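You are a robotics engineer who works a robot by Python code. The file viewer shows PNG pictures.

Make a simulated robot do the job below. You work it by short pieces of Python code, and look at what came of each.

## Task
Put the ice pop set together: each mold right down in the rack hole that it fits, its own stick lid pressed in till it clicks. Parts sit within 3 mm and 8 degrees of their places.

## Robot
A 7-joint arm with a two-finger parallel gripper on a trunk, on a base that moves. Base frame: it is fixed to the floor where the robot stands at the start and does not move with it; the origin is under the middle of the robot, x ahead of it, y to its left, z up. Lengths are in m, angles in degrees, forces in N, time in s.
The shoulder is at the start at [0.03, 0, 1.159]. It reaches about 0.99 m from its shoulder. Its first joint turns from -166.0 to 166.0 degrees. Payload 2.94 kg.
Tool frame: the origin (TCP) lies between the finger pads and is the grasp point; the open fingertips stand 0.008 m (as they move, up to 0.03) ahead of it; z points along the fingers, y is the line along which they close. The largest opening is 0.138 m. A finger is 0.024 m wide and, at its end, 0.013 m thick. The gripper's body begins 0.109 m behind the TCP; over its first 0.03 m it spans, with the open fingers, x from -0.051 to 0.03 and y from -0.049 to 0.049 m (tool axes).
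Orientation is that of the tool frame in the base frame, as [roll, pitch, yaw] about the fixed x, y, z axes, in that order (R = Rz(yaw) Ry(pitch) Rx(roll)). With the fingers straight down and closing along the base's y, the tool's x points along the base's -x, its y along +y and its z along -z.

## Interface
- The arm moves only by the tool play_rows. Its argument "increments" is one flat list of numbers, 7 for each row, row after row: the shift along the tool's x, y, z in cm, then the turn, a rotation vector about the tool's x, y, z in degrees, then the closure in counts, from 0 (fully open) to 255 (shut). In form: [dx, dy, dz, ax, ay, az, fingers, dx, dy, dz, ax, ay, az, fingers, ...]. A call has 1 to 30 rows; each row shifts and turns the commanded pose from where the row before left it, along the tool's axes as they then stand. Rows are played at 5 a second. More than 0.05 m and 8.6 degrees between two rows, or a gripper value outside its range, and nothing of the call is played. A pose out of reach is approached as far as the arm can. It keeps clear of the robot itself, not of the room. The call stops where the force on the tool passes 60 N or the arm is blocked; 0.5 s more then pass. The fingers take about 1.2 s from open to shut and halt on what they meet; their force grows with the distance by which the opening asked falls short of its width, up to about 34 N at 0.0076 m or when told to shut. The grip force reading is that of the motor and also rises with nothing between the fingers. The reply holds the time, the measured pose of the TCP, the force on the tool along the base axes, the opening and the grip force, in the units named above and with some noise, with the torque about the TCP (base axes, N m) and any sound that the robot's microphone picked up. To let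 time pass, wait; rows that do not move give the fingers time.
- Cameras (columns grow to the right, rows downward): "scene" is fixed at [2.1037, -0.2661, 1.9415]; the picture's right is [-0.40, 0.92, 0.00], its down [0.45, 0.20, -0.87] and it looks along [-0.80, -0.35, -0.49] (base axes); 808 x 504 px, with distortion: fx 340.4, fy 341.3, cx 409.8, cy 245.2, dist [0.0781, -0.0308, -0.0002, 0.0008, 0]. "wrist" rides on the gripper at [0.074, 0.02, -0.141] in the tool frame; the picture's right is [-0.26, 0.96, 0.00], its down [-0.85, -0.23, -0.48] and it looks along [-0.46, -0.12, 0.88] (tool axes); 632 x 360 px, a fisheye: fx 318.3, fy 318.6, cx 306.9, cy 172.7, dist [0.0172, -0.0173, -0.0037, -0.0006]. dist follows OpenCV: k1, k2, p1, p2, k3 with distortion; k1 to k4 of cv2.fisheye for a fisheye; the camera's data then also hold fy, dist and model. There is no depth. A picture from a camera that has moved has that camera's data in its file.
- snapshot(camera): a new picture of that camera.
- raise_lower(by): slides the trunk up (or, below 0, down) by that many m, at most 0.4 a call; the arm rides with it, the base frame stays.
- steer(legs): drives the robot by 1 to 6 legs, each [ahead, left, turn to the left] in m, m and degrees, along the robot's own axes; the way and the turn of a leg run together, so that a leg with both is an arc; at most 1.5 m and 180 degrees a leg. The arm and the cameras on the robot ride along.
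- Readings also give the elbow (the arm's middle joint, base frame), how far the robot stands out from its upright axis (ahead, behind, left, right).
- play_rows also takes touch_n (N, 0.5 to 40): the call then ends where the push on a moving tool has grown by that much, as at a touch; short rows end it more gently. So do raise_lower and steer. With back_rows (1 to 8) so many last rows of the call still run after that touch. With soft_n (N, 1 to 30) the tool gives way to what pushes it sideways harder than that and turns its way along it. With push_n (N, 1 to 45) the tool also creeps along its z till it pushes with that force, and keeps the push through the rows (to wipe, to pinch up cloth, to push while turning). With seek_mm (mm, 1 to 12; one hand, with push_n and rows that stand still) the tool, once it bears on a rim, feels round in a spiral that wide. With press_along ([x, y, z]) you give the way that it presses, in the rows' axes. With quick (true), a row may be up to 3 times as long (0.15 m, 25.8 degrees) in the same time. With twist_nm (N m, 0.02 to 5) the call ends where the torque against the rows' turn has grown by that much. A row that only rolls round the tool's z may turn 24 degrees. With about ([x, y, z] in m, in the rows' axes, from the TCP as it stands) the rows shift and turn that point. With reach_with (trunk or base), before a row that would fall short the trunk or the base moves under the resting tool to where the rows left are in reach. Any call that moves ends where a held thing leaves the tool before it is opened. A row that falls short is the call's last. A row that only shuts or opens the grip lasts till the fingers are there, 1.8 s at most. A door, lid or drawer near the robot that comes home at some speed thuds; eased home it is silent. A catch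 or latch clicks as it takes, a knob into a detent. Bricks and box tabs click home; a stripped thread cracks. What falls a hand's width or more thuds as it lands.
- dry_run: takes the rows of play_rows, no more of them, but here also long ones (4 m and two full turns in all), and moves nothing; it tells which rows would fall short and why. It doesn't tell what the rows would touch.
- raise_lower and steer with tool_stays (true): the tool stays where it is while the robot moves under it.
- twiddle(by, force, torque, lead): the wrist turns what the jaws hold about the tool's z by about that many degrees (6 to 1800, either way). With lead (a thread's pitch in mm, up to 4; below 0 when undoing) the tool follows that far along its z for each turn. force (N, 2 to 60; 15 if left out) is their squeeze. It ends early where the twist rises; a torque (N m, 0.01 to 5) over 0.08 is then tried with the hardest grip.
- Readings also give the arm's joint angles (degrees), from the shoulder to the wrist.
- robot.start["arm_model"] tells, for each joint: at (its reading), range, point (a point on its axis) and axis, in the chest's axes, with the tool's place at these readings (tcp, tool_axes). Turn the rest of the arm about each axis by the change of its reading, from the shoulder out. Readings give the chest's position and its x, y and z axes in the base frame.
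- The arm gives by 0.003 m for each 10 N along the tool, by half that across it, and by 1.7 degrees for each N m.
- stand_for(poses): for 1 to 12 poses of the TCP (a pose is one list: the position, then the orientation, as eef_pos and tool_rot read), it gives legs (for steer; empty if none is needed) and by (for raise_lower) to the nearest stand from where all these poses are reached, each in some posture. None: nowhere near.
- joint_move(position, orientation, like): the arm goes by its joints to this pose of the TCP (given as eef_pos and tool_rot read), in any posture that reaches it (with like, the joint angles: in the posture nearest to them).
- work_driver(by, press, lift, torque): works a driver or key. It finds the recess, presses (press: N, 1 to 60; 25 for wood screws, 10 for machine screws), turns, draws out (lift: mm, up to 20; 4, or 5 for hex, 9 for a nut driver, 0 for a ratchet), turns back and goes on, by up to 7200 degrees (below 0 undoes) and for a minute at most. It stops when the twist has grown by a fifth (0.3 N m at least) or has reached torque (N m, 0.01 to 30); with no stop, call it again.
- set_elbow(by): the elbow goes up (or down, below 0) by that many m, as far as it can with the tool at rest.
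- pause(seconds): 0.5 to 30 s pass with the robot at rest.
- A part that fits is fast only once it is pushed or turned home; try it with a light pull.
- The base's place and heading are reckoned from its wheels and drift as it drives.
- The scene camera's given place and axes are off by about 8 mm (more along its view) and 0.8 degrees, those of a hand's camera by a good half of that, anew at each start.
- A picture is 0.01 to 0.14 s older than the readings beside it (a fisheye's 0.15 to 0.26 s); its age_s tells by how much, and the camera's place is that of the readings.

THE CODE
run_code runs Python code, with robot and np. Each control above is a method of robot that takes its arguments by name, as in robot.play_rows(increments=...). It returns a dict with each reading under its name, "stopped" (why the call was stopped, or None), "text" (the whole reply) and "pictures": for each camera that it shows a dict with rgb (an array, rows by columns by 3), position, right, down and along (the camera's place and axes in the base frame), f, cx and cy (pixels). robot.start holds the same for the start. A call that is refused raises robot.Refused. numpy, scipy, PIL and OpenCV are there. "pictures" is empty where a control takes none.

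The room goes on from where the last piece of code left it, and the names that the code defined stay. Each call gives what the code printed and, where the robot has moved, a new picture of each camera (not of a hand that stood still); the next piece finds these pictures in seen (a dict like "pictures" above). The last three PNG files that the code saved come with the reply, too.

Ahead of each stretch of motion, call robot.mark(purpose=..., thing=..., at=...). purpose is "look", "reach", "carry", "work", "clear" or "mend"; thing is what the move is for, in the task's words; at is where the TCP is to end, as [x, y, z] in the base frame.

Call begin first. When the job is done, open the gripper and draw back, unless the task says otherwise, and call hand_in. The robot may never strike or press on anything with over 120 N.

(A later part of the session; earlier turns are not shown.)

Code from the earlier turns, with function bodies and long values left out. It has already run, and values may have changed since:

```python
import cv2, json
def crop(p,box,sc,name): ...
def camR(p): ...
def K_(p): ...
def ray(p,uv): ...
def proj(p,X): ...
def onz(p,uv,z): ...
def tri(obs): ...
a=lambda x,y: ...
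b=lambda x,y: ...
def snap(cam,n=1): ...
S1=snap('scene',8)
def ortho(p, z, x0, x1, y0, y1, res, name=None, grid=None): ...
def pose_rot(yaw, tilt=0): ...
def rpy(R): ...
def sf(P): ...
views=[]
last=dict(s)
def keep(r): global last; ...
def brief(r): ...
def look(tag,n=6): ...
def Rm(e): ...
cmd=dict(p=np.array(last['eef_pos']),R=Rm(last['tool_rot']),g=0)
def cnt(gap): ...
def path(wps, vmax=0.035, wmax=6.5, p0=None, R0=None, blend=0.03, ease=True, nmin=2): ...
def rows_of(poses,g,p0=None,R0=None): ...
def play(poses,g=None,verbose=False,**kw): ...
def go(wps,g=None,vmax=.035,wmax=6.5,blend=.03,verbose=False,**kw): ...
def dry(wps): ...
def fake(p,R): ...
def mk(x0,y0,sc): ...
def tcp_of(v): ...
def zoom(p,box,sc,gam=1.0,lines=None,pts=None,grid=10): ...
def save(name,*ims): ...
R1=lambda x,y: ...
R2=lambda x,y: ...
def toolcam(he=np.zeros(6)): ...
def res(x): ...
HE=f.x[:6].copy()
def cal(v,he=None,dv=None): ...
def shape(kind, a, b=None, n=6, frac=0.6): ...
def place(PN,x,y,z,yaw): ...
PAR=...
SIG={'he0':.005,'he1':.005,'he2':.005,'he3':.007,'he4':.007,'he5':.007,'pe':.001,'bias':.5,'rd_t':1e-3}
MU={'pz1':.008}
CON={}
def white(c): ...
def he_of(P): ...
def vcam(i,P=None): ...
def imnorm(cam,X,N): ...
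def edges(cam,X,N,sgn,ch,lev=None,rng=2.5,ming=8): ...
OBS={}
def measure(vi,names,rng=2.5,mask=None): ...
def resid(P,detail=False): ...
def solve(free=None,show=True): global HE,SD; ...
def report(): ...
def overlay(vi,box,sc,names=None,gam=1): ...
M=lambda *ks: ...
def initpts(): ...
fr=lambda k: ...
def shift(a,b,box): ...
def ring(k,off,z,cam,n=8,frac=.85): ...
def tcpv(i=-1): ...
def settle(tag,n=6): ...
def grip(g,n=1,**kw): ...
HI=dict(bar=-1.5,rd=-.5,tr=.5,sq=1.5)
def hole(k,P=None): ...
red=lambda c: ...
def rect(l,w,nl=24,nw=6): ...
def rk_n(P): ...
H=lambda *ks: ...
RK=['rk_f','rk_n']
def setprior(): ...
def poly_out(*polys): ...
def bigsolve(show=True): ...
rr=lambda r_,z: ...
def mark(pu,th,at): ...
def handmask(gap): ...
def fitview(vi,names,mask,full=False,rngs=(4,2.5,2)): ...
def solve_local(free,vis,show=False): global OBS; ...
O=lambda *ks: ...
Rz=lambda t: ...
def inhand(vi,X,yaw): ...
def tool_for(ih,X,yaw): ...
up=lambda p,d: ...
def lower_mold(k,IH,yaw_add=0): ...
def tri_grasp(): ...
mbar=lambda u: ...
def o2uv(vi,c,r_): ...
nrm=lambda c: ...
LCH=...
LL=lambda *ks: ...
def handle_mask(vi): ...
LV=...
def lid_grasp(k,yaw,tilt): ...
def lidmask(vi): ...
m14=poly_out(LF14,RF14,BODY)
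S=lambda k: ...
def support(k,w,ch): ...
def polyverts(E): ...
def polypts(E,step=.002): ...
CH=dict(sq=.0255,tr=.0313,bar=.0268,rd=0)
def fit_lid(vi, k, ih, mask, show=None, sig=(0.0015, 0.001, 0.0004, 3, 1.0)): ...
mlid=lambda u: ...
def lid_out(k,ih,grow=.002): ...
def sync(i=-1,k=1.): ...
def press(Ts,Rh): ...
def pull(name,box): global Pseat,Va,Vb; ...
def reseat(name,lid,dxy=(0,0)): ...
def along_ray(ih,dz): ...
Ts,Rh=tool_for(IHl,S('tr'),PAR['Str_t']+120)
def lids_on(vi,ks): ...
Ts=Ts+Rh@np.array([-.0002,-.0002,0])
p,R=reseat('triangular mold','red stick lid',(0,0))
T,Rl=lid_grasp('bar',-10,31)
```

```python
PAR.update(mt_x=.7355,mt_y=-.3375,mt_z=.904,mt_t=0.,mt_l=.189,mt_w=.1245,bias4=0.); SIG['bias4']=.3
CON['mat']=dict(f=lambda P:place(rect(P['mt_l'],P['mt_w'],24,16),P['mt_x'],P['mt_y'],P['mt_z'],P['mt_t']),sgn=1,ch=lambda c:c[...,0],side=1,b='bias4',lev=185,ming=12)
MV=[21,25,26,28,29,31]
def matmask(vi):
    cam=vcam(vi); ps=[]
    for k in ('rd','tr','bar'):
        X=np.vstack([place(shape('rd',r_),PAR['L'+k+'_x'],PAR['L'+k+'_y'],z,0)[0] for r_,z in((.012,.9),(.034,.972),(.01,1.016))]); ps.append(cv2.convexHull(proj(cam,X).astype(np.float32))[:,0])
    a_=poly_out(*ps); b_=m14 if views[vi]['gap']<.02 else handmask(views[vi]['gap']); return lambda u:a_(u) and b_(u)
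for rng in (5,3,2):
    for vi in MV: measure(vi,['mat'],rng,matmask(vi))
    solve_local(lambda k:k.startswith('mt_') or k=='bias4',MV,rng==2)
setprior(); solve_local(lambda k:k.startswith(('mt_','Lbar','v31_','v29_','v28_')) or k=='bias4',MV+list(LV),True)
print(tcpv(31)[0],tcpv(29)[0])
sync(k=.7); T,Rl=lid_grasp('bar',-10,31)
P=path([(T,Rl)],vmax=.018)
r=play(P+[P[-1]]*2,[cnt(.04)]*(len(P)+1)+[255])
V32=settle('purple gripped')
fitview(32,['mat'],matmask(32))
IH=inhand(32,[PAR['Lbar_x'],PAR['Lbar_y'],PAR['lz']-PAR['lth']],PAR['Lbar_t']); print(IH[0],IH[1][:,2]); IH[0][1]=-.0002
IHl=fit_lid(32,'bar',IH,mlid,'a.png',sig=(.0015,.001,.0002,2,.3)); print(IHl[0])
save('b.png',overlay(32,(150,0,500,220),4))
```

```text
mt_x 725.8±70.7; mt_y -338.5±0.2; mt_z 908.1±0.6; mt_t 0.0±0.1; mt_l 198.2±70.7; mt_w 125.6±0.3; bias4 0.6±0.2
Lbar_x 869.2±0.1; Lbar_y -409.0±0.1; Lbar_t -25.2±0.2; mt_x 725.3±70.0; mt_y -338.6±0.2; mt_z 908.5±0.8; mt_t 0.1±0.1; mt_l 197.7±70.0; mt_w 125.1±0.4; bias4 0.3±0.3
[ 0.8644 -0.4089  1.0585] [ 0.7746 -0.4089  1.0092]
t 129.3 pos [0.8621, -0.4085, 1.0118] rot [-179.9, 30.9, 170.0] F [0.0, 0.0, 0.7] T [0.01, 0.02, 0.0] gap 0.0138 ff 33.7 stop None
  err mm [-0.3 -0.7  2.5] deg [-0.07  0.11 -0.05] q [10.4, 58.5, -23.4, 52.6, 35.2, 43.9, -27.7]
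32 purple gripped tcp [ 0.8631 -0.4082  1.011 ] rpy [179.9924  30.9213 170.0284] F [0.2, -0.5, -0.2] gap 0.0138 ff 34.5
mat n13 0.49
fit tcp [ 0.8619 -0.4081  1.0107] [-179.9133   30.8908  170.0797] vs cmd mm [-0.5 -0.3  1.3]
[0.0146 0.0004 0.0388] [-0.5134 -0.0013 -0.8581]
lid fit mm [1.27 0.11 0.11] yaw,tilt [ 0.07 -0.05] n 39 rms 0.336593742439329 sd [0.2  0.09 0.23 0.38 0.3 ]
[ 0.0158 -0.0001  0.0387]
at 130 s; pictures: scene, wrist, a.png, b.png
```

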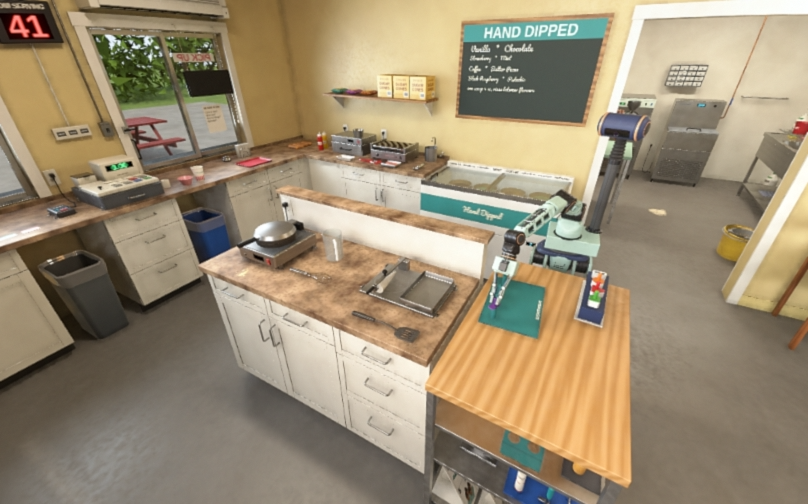

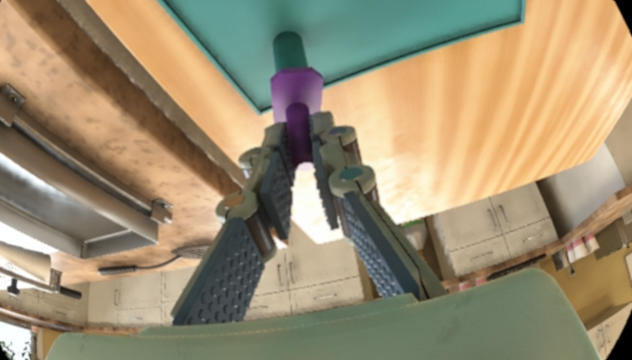

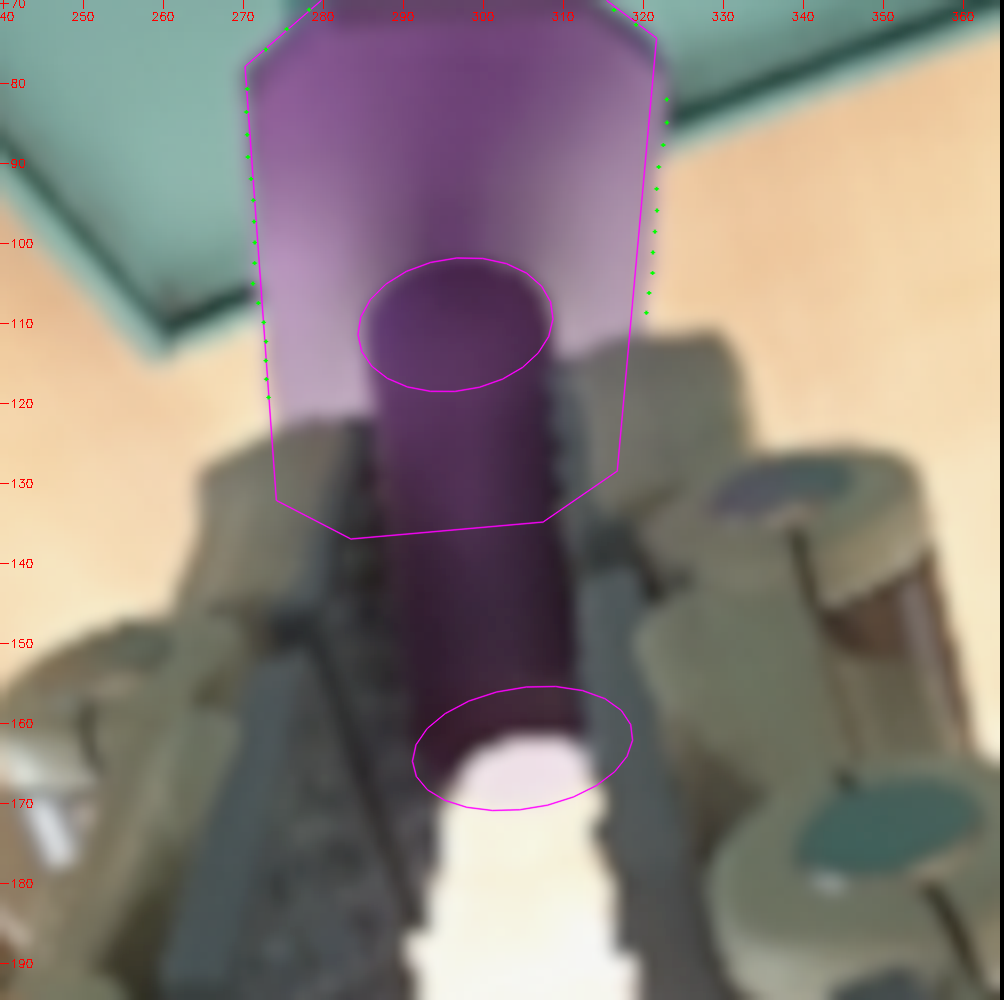

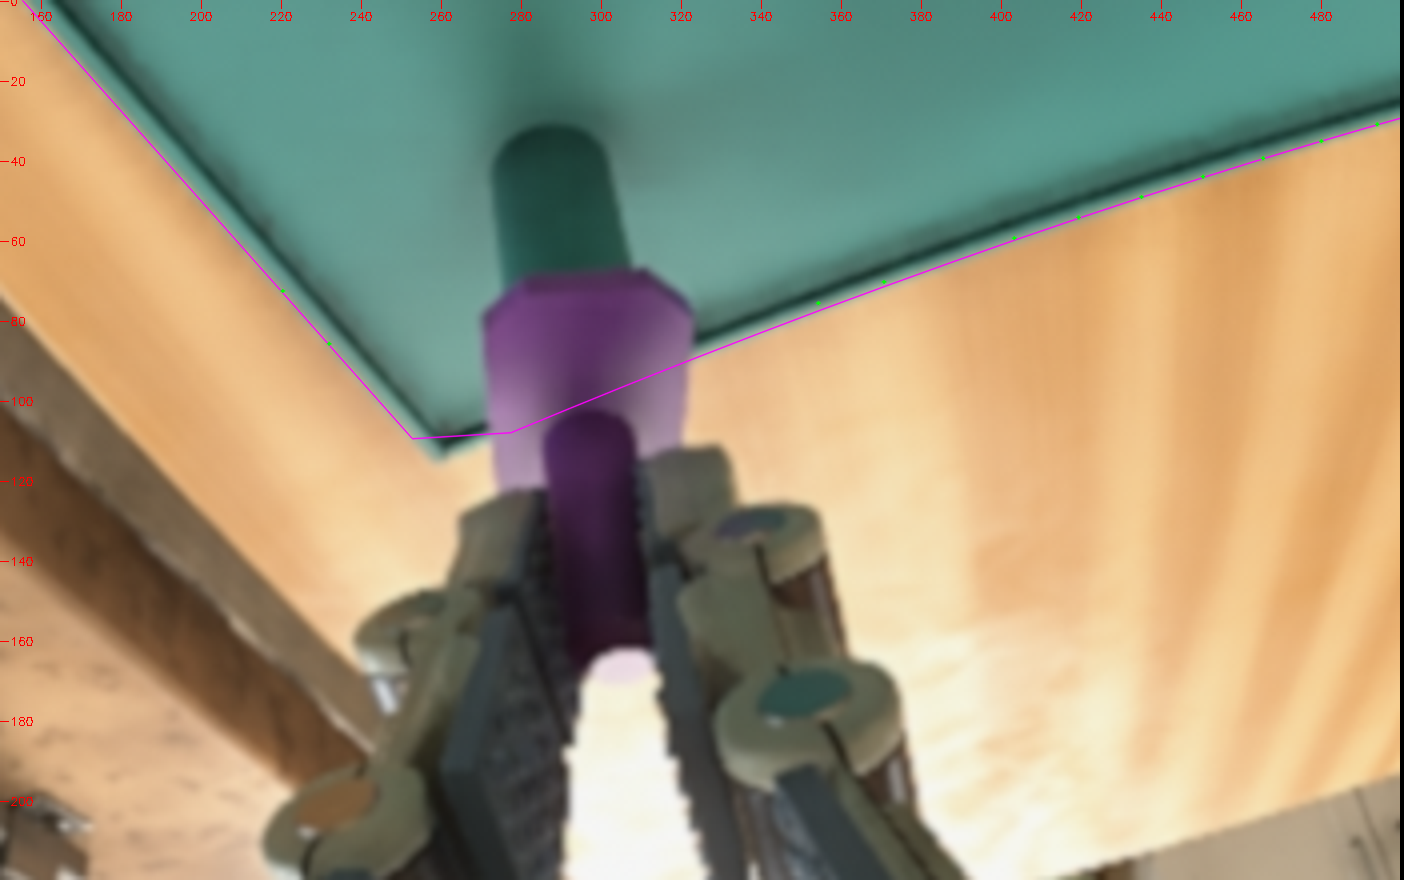

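```python
mk32=matmask(32); measure(32,['mat'],2,lambda u:mk32(u) and not(340<u[0]<360))
measure(32,['Lbar_n'],4,lambda u:u[1]<74); print(OBS[(32,'Lbar_n')][0])
solve_local(lambda k:k.startswith('v32_'),[32]); print(tcpv(32)[0])
IH=inhand(32,[PAR['Lbar_x'],PAR['Lbar_y'],PAR['lz']-PAR['lth']],PAR['Lbar_t']); print(IH[0]); IH[0][1]=-.0002
IHl=fit_lid(32,'bar',IH,mlid,None,sig=(.0015,.001,.0002,2,.3)); print(IHl[0])
IHl[0][1]=-.0002
Ts,Rh=tool_for(IHl,S('bar'),PAR['Sbar_t']-180); print(Ts,rpy(Rh))
P=path([(up(cmd['p'],.103),cmd['R']),(up(Ts,.095),Rh),(up(Ts,.072),Rh)],vmax=.033,blend=.03); print(len(P))
X=np.array([p+R@(IHl[0]+IHl[1]@[0,0,-.062]) for p,R in P]); print('stick to orange handle',np.hypot(*(X[:,:2]-S('rd')[:2]).T).min(), X[:6])
print(robot.dry_run(increments=rows_of(P,255))['text'])
```

```text
[12 13 14]
[ 0.8623 -0.4082  1.0106]
[0.0149 0.0005 0.0386]
lid fit mm [0.98 0.13 0.1 ] yaw,tilt [ 0.16 -0.05] n 39 rms 0.3204370492290249 sd [0.19 0.09 0.23 0.38 0.3 ]
[ 0.0159 -0.0001  0.0385]
[0.4495 0.0111 1.0405] [-179.8901   30.796    99.2909]
24
stick to orange handle 0.050300486343155634 [[ 0.8687 -0.409   0.919 ]
 [ 0.8687 -0.409   0.9445]
 [ 0.8687 -0.409   0.9764]
 [ 0.8638 -0.4041  1.0015]
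 [ 0.8469 -0.3874  1.0104]
 [ 0.8244 -0.3651  1.0117]]
every row is in reach
at 130 s; pictures: scene, wrist
```

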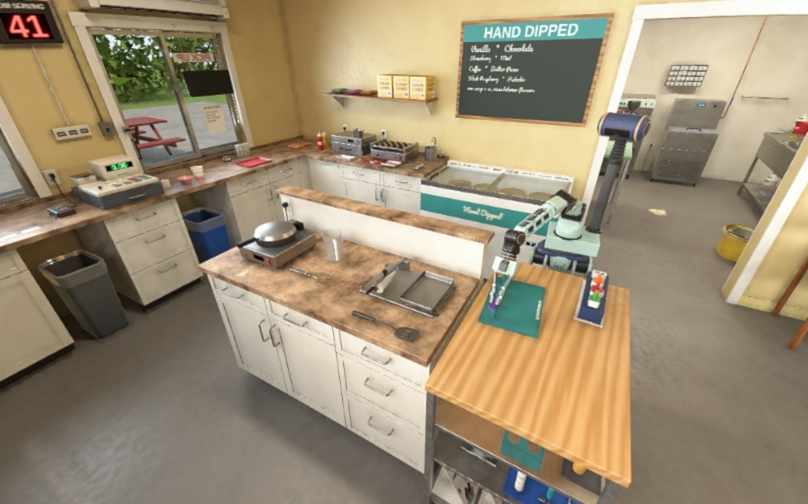

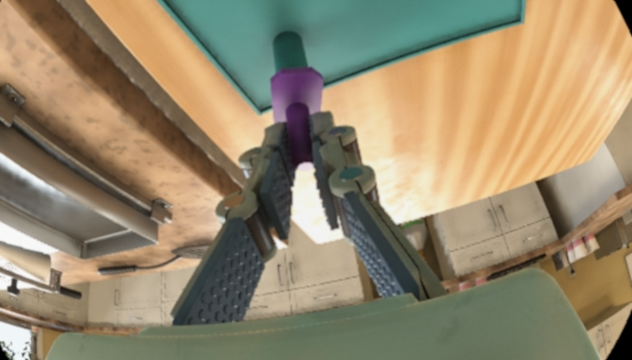

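```python
mark('carry','purple flat stick lid to the flat mold',Ts)
r=play(P); print(r.get('heard'))
V33=settle('purple over mold')
mm=lid_out('bar',IHl); lo=lids_on(33,('rd','tr','sq'))
fitview(33,['Sbar']+RK,lambda u:mm(u) and lo(u))
p,R=tcpv(); print('plate',p+R@IHl[0],rpy(R@IHl[1]),S('bar'),PAR['Sbar_t']-180)
fit_lid(33,'bar',IHl,mlid,sig=(.0015,.001,.0002,2,.3))
save('b.png',overlay(33,(100,0,600,260),3,['Sbar']+RK))
cam=toolcam(HE); cam['rgb']=V33['rgb']
save('a.png',overlay(33,(230,0,350,120),6,['Sbar']),zoom(cam,(230,0,350,120),6,1,[proj(cam,np.array([[0,0,0],[0,0,-.06]])@IHl[1].T+IHl[0])]))
```

```text
t 135.1 pos [0.4509, 0.0107, 1.114] rot [-179.9, 30.7, 99.2] F [-0.4, -0.2, -0.5] T [0.0, -0.03, -0.04] gap 0.0138 ff 34.0 stop None
  err mm [ 1.4 -0.4  1.5] deg [ 0.1   0.01 -0.09] q [-102.5, 45.1, -86.3, 106.7, 15.0, 74.6, 92.1]
None
33 purple over mold tcp [0.4497 0.0089 1.1135] rpy [179.951   30.6602  99.2136] F [-0.2, 0.1, -0.8] gap 0.0138 ff 33.9
Sbar n19 0.16; rk_f n13 0.29
fit tcp [0.4503 0.0103 1.1135] [179.9529  30.7213  99.2173] vs cmd mm [ 0.8 -0.8  1. ]
plate [0.4511 0.0043 1.0723] [  0.1107   0.1073 -95.8824] [0.4502 0.005  0.9993] -95.88914157367886
lid fit mm [-0.03  0.18 -0.01] yaw,tilt [0.36 0.  ] n 38 rms 0.15285679065514637 sd [0.17 0.09 0.19 0.37 0.3 ]
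at 136 s; pictures: scene, wrist, b.png, a.png
```

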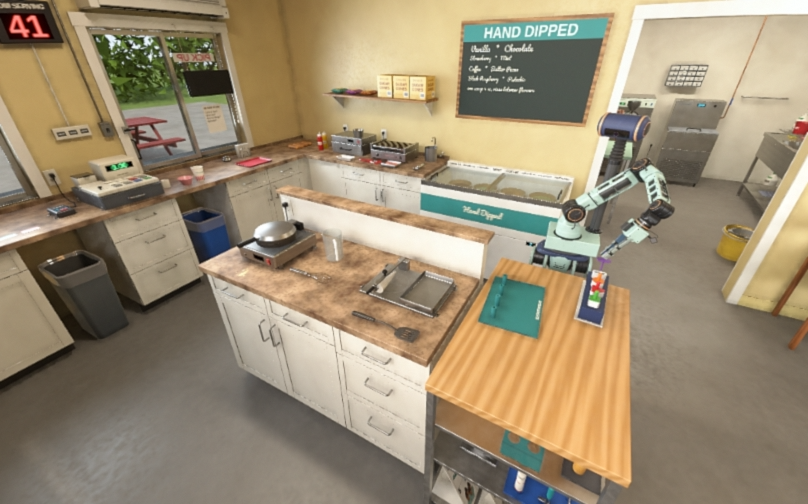

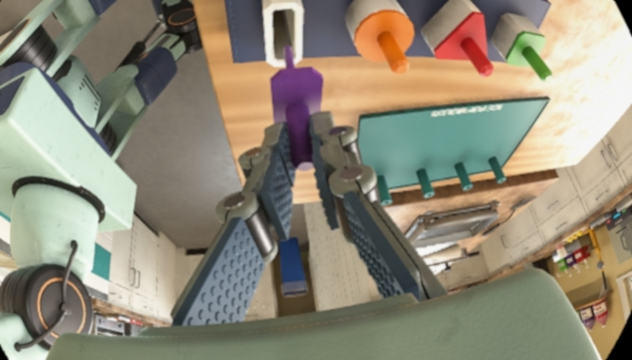

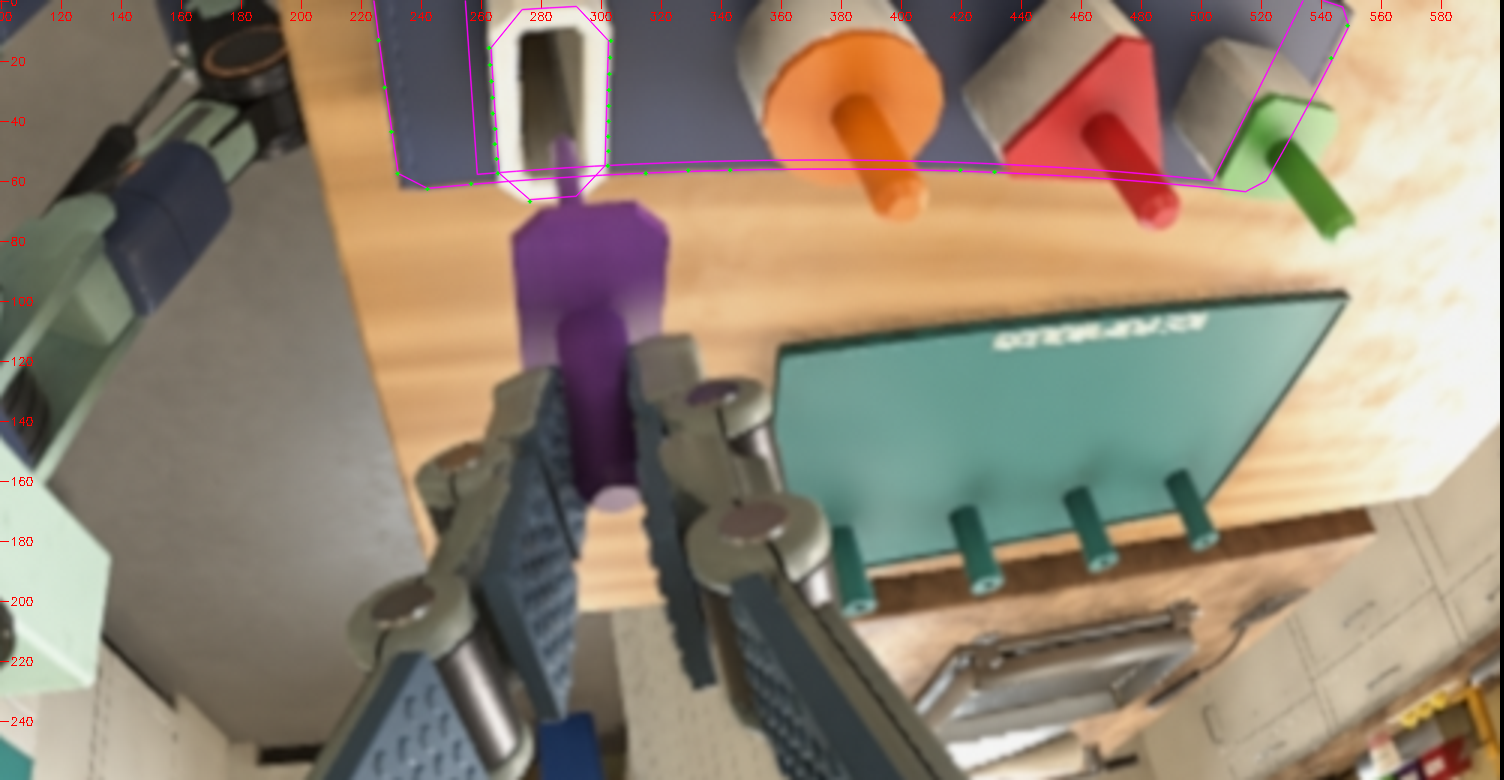

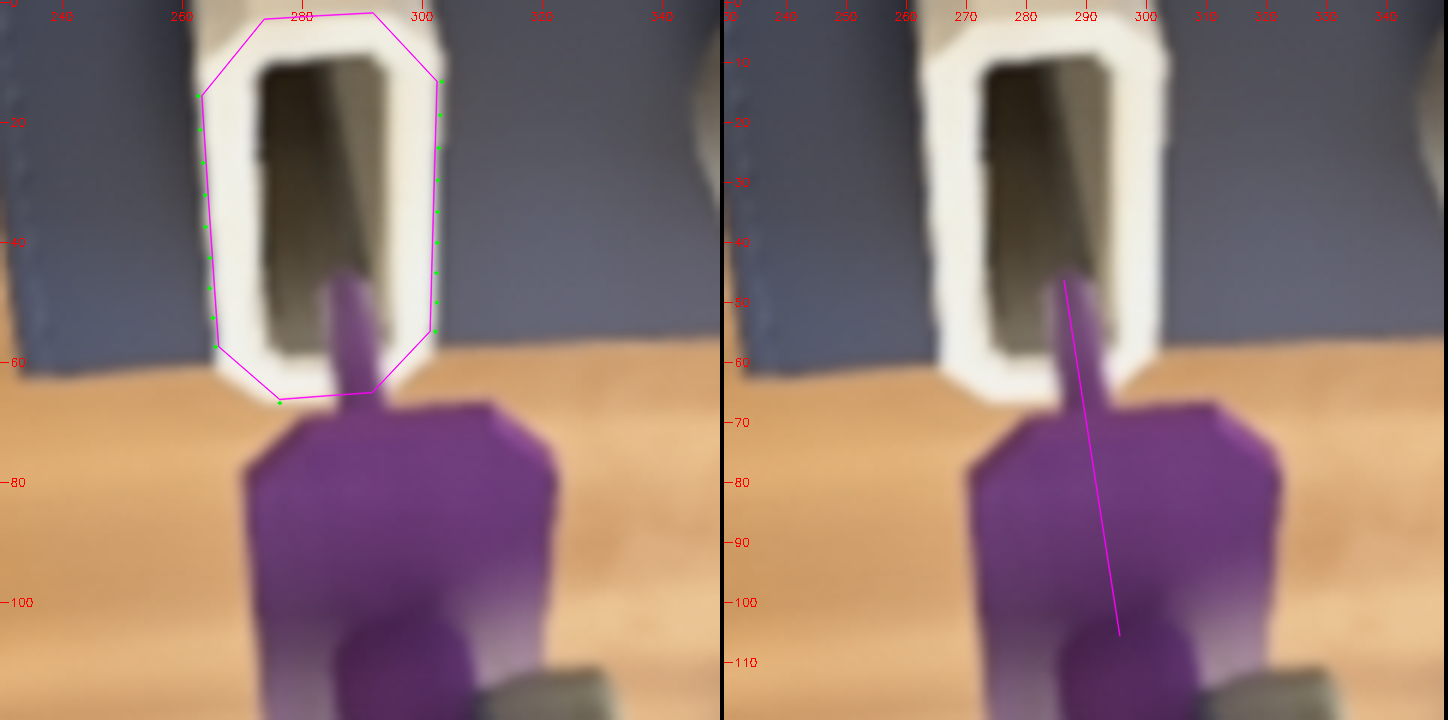

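```python
IHl=(np.array([IHl[0][0],0.,IHl[0][2]]),IHl[1]@Rz(.25))
sync(k=.7)
Ts,Rh=tool_for(IHl,S('bar'),PAR['Sbar_t']-180)
r=go([(up(Ts,.06),Rh),(up(Ts,.018),Rh)],vmax=.016,blend=.008)
V34=settle('purple at rim')
lo=lids_on(34,('rd','tr','sq'))
fitview(34,['Sbar']+RK,lambda u:mm(u) and lo(u))
solve_local(lambda k:k.startswith(('Sbar','v33_','v34_')),[27,30,33,34],True)
p,R=tcpv(); print('plate',p+R@IHl[0],rpy(R@IHl[1]),S('bar'),PAR['Sbar_t']-180)
fit_lid(34,'bar',IHl,mlid,sig=(.0015,.001,.0002,2,.3))
save('a.png',overlay(34,(200,0,400,150),6))
```

```text
t 137.1 pos [0.4479, 0.0115, 1.0593] rot [-179.9, 30.8, 99.2] F [-0.8, -0.4, -0.4] T [-0.03, 0.03, -0.03] gap 0.0138 ff 34.0 stop None
  err mm [-1.4  0.5  0.8] deg [-0.   -0.01  0.16] q [-100.5, 48.2, -81.1, 111.0, 18.7, 67.9, 92.9]
34 purple at rim tcp [0.4496 0.0092 1.0605] rpy [-179.9616   30.8182   99.3661] F [-0.6, -0.2, -1.4] gap 0.0138 ff 33.8
Sbar n2 0.69; rk_f n14 0.14; rk_n n6 0.19
fit tcp [0.4489 0.0107 1.0595] [-179.9887   30.8092   99.2923] vs cmd mm [-0.4 -0.4  1.1]
Sbar_x 450.4±0.1; Sbar_y 5.3±0.3; Sbar_t 84.0±0.3; Sbar_z 999.9±0.6
plate [0.4499 0.0047 1.0184] [  0.0807   0.0102 -95.5895] [0.4504 0.0053 0.9999] -95.95669509002508
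lid fit mm [ 0.19 -0.04  0.02] yaw,tilt [-0.19 -0.02] n 40 rms 0.21836816321563016 sd [0.18 0.08 0.2  0.35 0.3 ]
at 138 s; pictures: scene, wrist, a.png
```

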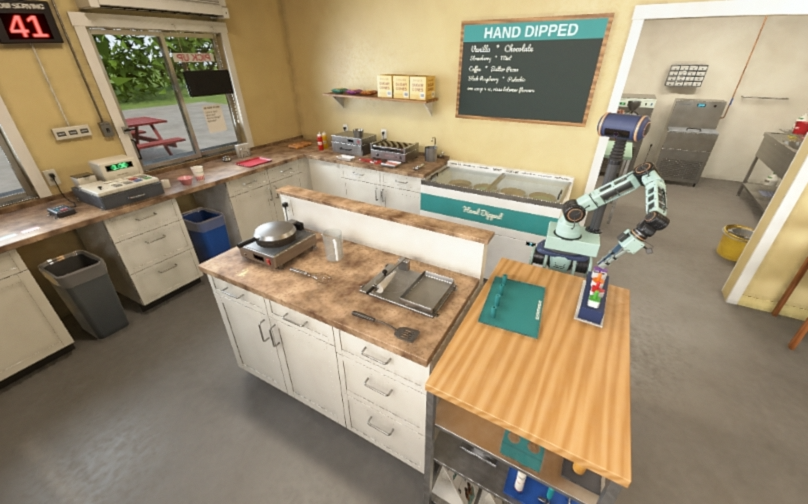

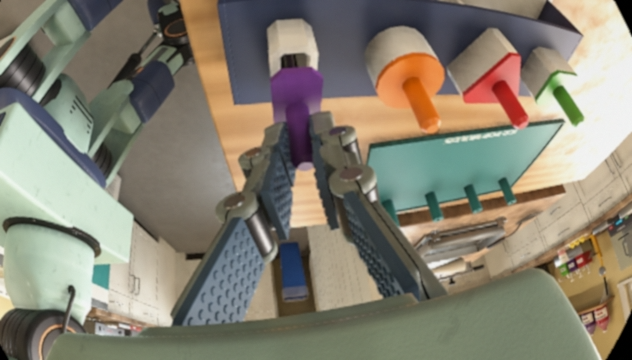

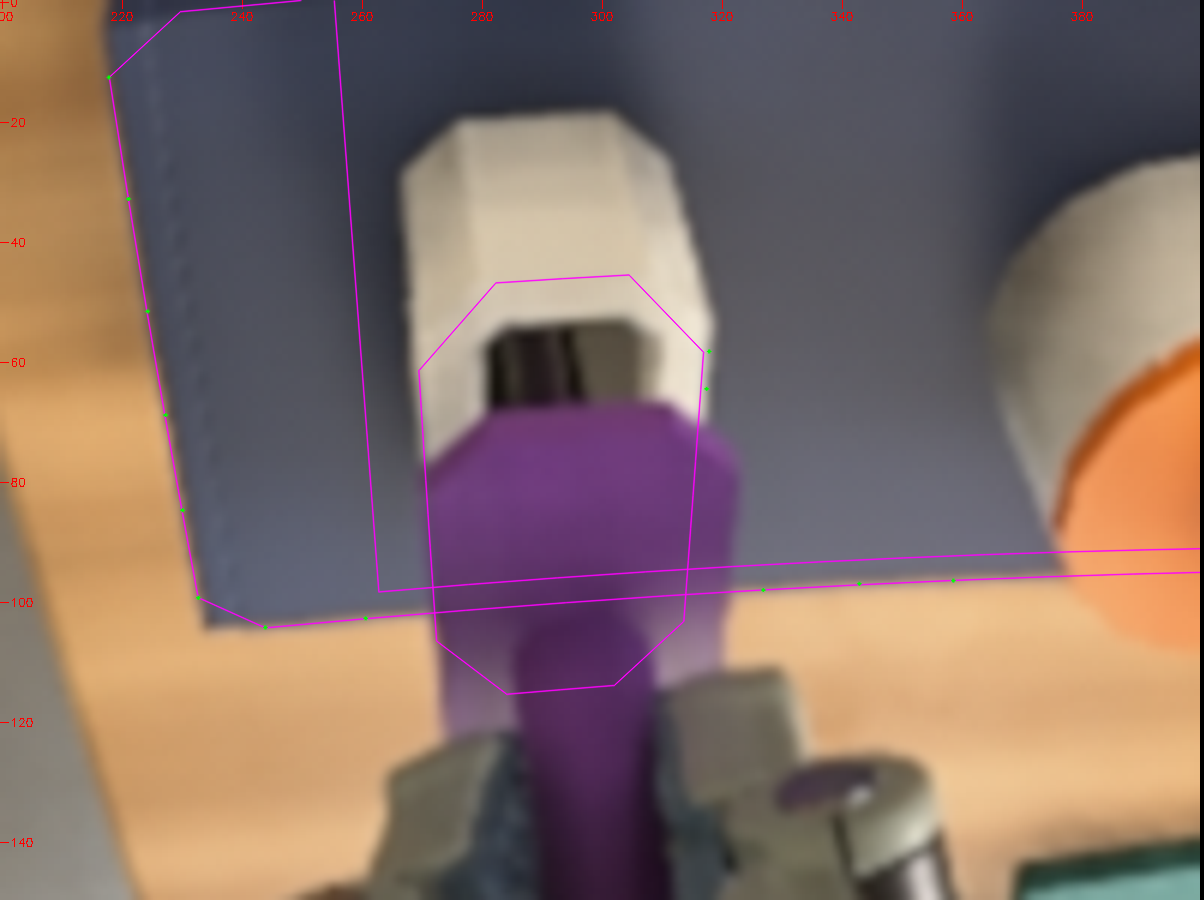

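```python
sync()
Ts,Rh=tool_for(IHl,[.4503,.0047,.9995],PAR['Sbar_t']-180)
mark('work','press the purple stick lid into the flat mold',Ts)
P=[(up(Ts,d),Rh) for d in(.014,.010,.006,.003,0)]+[(up(Ts,d)+[0,.1*d,0],Rh) for d in(-.002,-.004,-.006,-.008)]
r=play(P,touch_n=20); print('heard',r.get('heard'),Ts)
```

```text
t 140.1 pos [0.4494, 0.0109, 1.0421] rot [180.0, 30.8, 98.7] F [-0.6, -0.4, 3.8] T [-0.02, 0.07, -0.02] gap 0.0138 ff 33.1 stop stopped in row 9: the force on the tool changed by as much as was asked; the commanded pose now lies on the row's line, as far along as the tool got
  err mm [-0.   1.   9.4] deg [ 0.01 -0.09 -0.22] q [-98.9, 49.5, -78.8, 111.4, 20.2, 66.3, 93.4]
heard snap [0.4494 0.0107 1.0407]
at 140 s; pictures: scene, wrist
```

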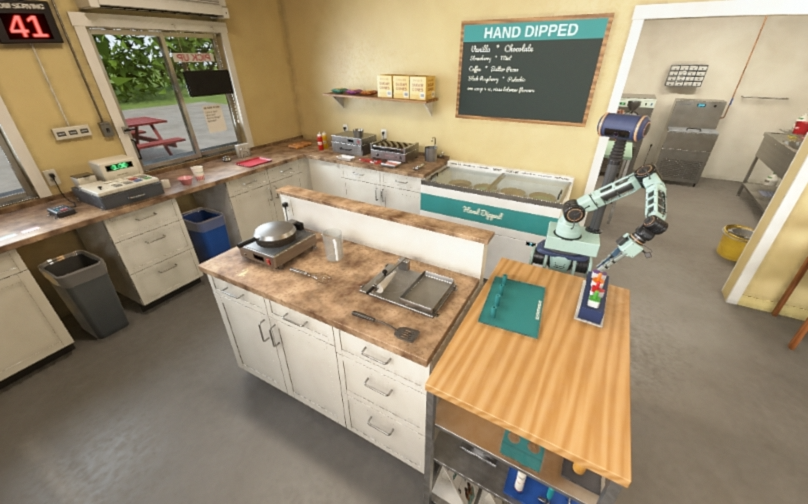

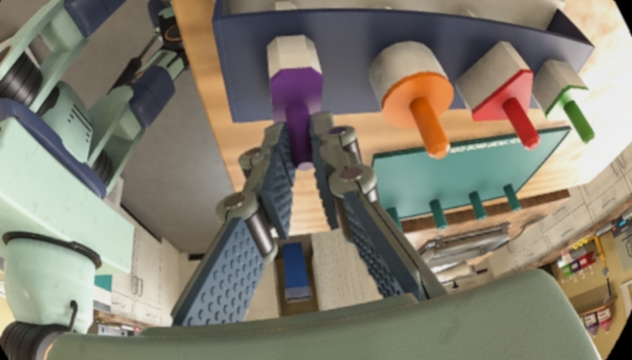

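```python
pull('purple stick lid',(262,40,328,100))
```

```text
t 141.0 pos [0.45, 0.0126, 1.0478] rot [179.9, 30.6, 98.8] F [-0.1, 0.8, 0.0] T [0.0, 0.02, -0.01] gap 0.0138 ff 33.4 stop None
  err mm [ 0.6  1.7 -1.3] deg [ 0.21 -0.05  0.15] q [-99.5, 49.0, -79.6, 111.3, 19.6, 66.9, 93.4]
heard None mold in picture [-0.0092 -0.2707]
at 141 s; pictures: scene, wrist, a.png
```

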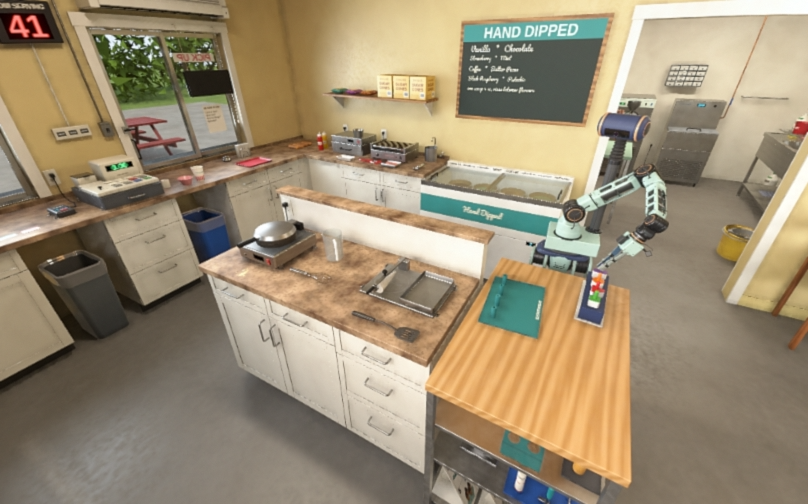

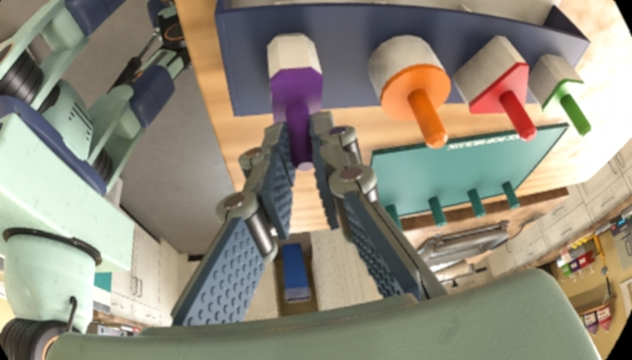

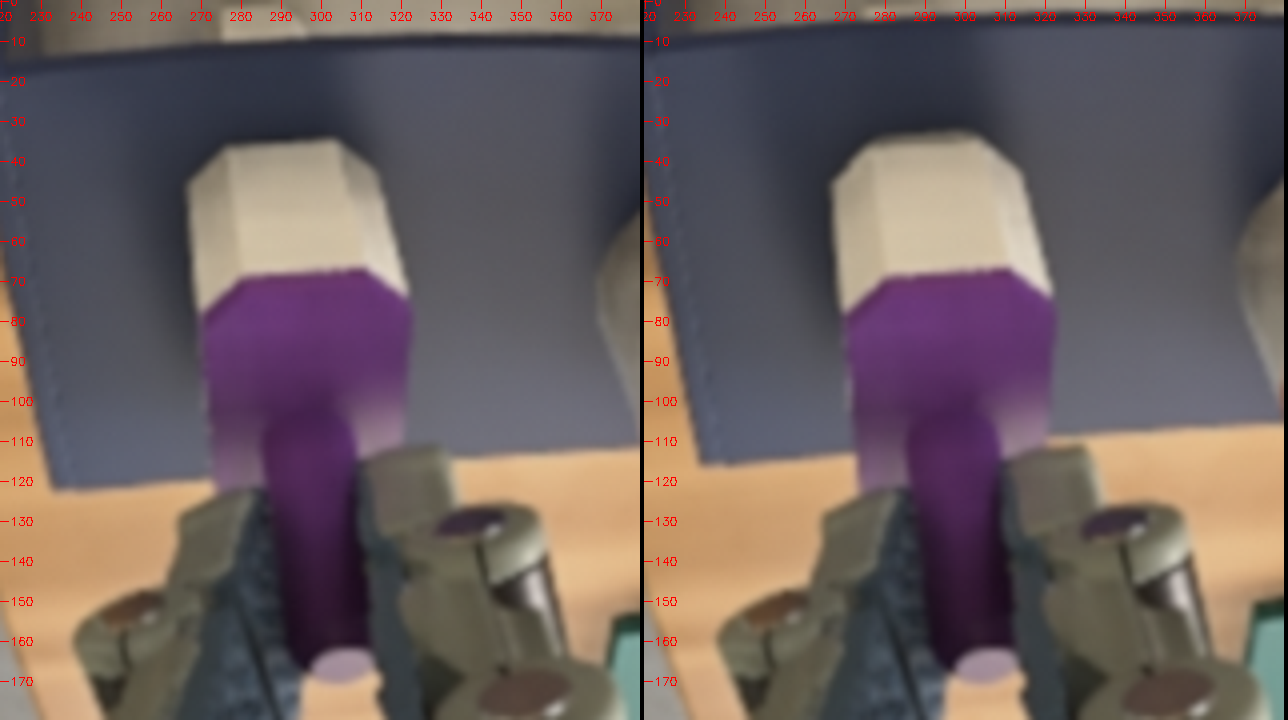

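```python
p,R=reseat('flat mold','purple stick lid',(0,0))
E=p-R[:,2]*.125+[0,0,.005]
mark('clear','ice pop set',E)
P=path([(E,R)],vmax=.028)
r=play(P,np.r_[[cnt(.04)]*3,np.linspace(cnt(.04),0,len(P)-3)]); print(r.get('heard'))
V35=settle('done')
lo=lids_on(35,('rd','tr','sq','bar')); fm=handmask(last['finger_gap'])
fitview(35,RK,lambda u:lo(u) and fm(u))
for k in HI:
    x,y,z,t=hole(k); PAR.update({'F'+k+'_x':x,'F'+k+'_y':y,'F'+k+'_t':t,'F'+k+'_z':z+.030})
    for e,sd,h in(('_f',1,1),('_n',-1,0)):
        CON['F'+k+e]=dict(f=lambda P,k=k,h=h:place(shape(k,P[k+'_a']+P['lw'],P.get(k+'_b',0)+P['lw']),P['F'+k+'_x'],P['F'+k+'_y'],P['F'+k+'_z']+h*P['lth'],P['F'+k+'_t']),sgn=-1,ch=LCH[k],side=sd,b='bias3',ming=4)
SIG['Frd_t']=.001; MU['Frd_t']=PAR['Frd_t']
FF=lambda *ks:['F'+k+e for k in ks for e in('_f','_n')]
def hmask(vi):
    cam=vcam(vi); return poly_out(*[cv2.convexHull(proj(cam,np.vstack([place(shape('rd',.0095),*hole(k)[:2],z,0)[0] for z in(1.003,1.047)])).astype(np.float32))[:,0] for k in HI])
for rng in (3,2):
    for vi,ks in {30:('rd','sq'),33:('rd','tr','sq'),34:('rd','tr','sq'),35:('rd','tr','sq','bar')}.items():
        h_=hmask(vi); f_=fm if vi==35 else m14; measure(vi,FF(*ks),rng,lambda u:h_(u) and f_(u))
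    solve_local(lambda k:k[0]=='F',[30,33,34,35],rng==2)
for k in HI:
    x,y,z,t=hole(k); print(k,'lid off its place, mm',np.round([1e3*(PAR['F'+k+'_x']-x),1e3*(PAR['F'+k+'_y']-y),1e3*(PAR['F'+k+'_z']-z-.03)],1),'deg',round(PAR['F'+k+'_t']-t,1))
save('a.png',overlay(35,(215,0,520,150),5,FF(*HI)+RK)); save('b.png',zoom(V35,(215,0,520,150),5,grid=0))
```

```text
t 142.4 pos [0.4498, 0.012, 1.0419] rot [179.9, 30.6, 98.8] F [-0.4, 0.3, 0.4] T [-0.01, 0.05, 0.0] gap 0.0138 ff 34.4 stop stopped in row 4: the force on the tool changed by as much as was asked; the commanded pose now lies on the row's line, as far along as the tool got
  err mm [0.4 1.1 2.3] deg [ 0.21 -0.05  0.15] q [-99.0, 49.4, -78.8, 111.5, 20.1, 66.2, 93.5]
None
t 143.2 pos [0.4498, 0.012, 1.042] rot [179.9, 30.6, 98.8] F [-0.7, 0.3, 0.3] T [0.02, -0.03, 0.03] gap 0.0404 ff 0.2 stop None
  err mm [0.  0.  0.1] deg [0. 0. 0.] q [-99.0, 49.4, -78.8, 111.5, 20.1, 66.2, 93.5]
None
t 145.0 pos [0.4398, 0.0728, 1.1542] rot [-179.7, 31.0, 98.8] F [0.6, 0.1, 0.3] T [0.02, -0.02, 0.02] gap 0.1371 ff 0.0 stop None
  err mm [ 0.1 -1.4 -0.3] deg [-0.24  0.22 -0.05] q [-102.4, 45.6, -84.2, 94.4, 14.8, 86.3, 97.5]
None
35 done tcp [0.4404 0.0726 1.1545] rpy [-179.6592   31.0993   98.7993] F [-1.7, -0.4, -0.2] gap 0.1373 ff 0.1
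rk_f n13 0.17; rk_n n21 0.18
fit tcp [0.4404 0.0734 1.1538] [-179.647    31.0347   98.7224] vs cmd mm [ 0.7 -0.7 -0.7]
Fbar_x 451.6±0.2; Fbar_y 3.6±1.5; Fbar_t 83.6±0.5; Fbar_z 998.3±2.0; Frd_x 528.1±0.1; Frd_y -3.8±0.2; Frd_t -6.4±0.0; Frd_z 1000.3±0.2; Ftr_x 607.3±0.4; Ftr_y -13.9±0.4; Ftr_t -95.9±0.4; Ftr_z 998.6±0.4; Fsq_x 684.6±0.5; Fsq_y -22.4±0.3; Fsq_t -6.2±0.7; Fsq_z 998.8±0.4
bar lid off its place, mm [ 1.2 -1.2 -1. ] deg -0.1
rd lid off its place, mm [0.4 0.1 1. ] deg 0.0
tr lid off its place, mm [ 2.  -1.4 -0.6] deg 0.4
sq lid off its place, mm [ 1.8 -1.2 -0.5] deg 0.4
at 146 s; pictures: scene, wrist, a.png, b.png
```

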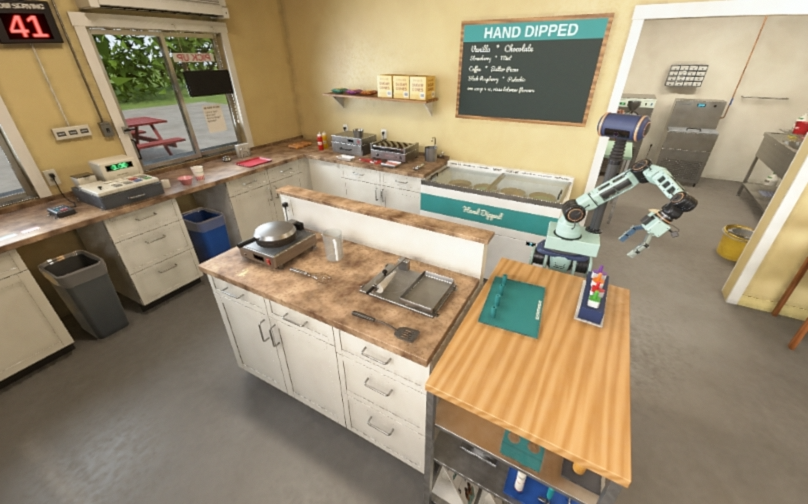

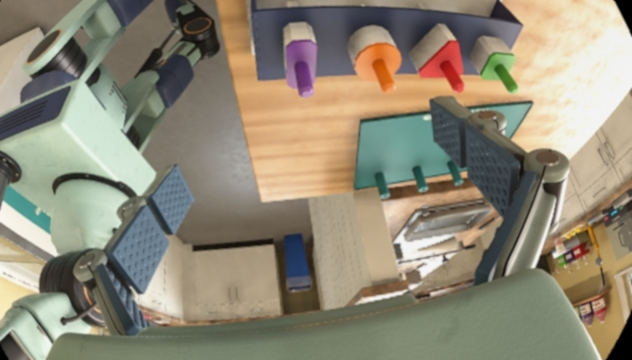

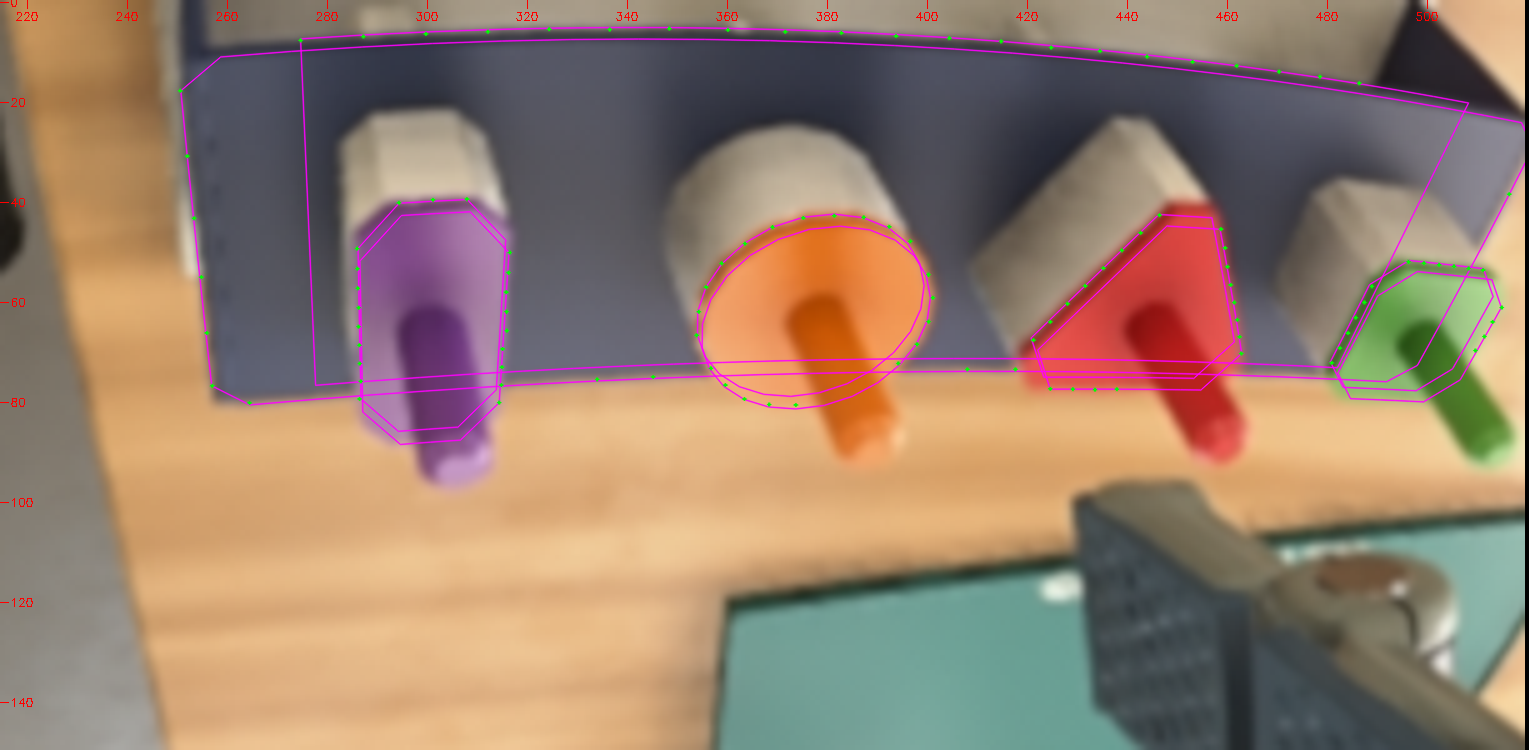

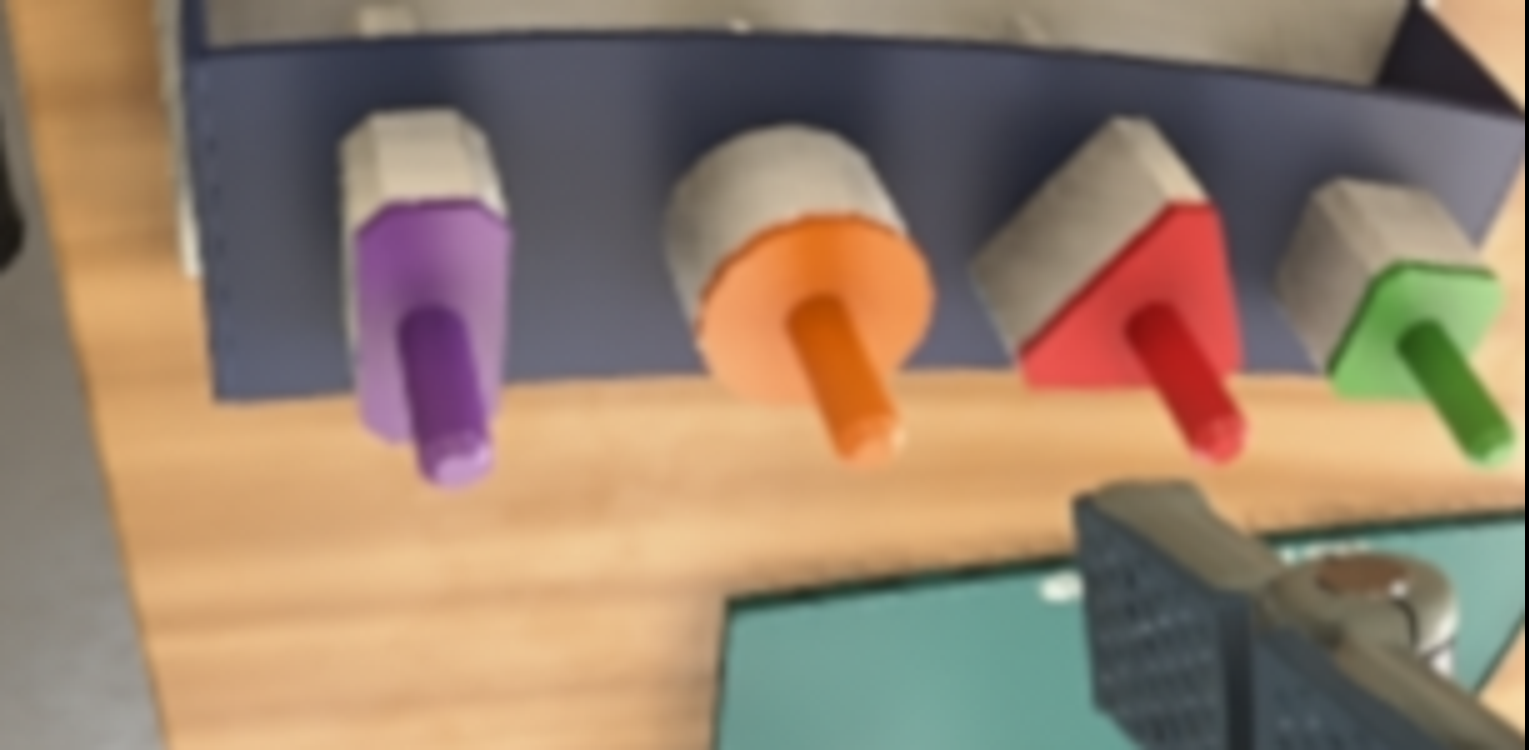

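```python
for k in HI:
    x,y,z,t=hole(k); PAR.update({'G'+k+'_x':x,'G'+k+'_y':y,'G'+k+'_t':t}); SIG['G'+k+'_t']=.001 if k=='rd' else 3; MU['G'+k+'_t']=t
    CON['G'+k]=dict(f=lambda P,k=k,pn=polypts(support(k,PAR['wall'],CH[k]))[:2]:place(pn,P['G'+k+'_x'],P['G'+k+'_y'],P['rk_z'],P['G'+k+'_t']),sgn=-1,ch=red,side=-1,b='bias2')
for rng in (3,2):
    for vi,ks in {34:('bar','rd','tr','sq')[1:],35:tuple(HI)}.items(): measure(vi,['G'+k for k in ks],rng)
    solve_local(lambda k:k[0]=='G',[34,35])
for k in HI: PAR['F'+k+'_z']=.9996
solve_local(lambda k:k[0]=='F' and not k.endswith('_z'),[30,33,34,35])
for k in HI:
    x,y,z,t=hole(k); print(k,'collar mm',np.round([1e3*(PAR['G'+k+'_x']-x),1e3*(PAR['G'+k+'_y']-y)],1),round(PAR['G'+k+'_t']-t,1),'lid mm',np.round([1e3*(PAR['F'+k+'_x']-x),1e3*(PAR['F'+k+'_y']-y)],1),round(PAR['F'+k+'_t']-t,1))
S2=snap('scene',6); save('a.png',zoom(S1,(470,245,630,345),5,grid=0),zoom(S2,(470,245,630,345),5,grid=0))
```

```text
bar collar mm [0.8 0.5] -0.7 lid mm [ 1.2 -0.3] -0.1
rd collar mm [0.9 0. ] -0.0 lid mm [ 0.6 -0.4] 0.0
tr collar mm [ 0.7 -0.5] 0.6 lid mm [ 1.1 -0.6] 0.2
sq collar mm [ 0.9 -0.7] -0.8 lid mm [ 0.9 -0.7] 0.1
at 146 s; pictures: a.png
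```

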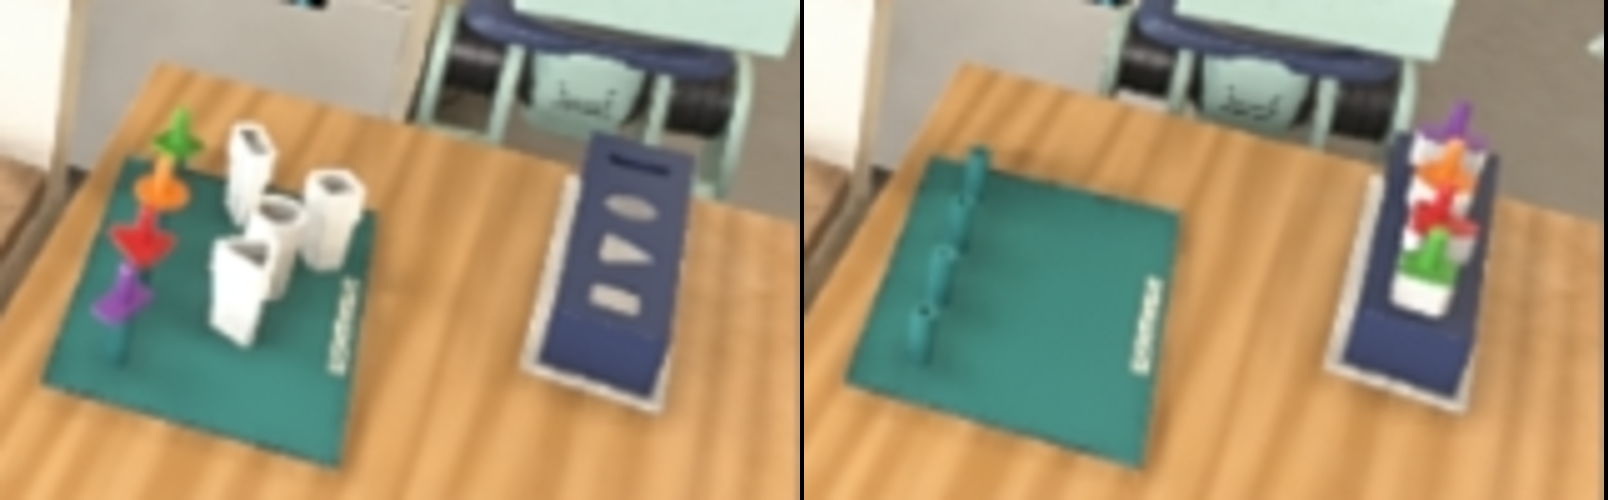

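Request:
hand_in()

```text
Handed in.
```

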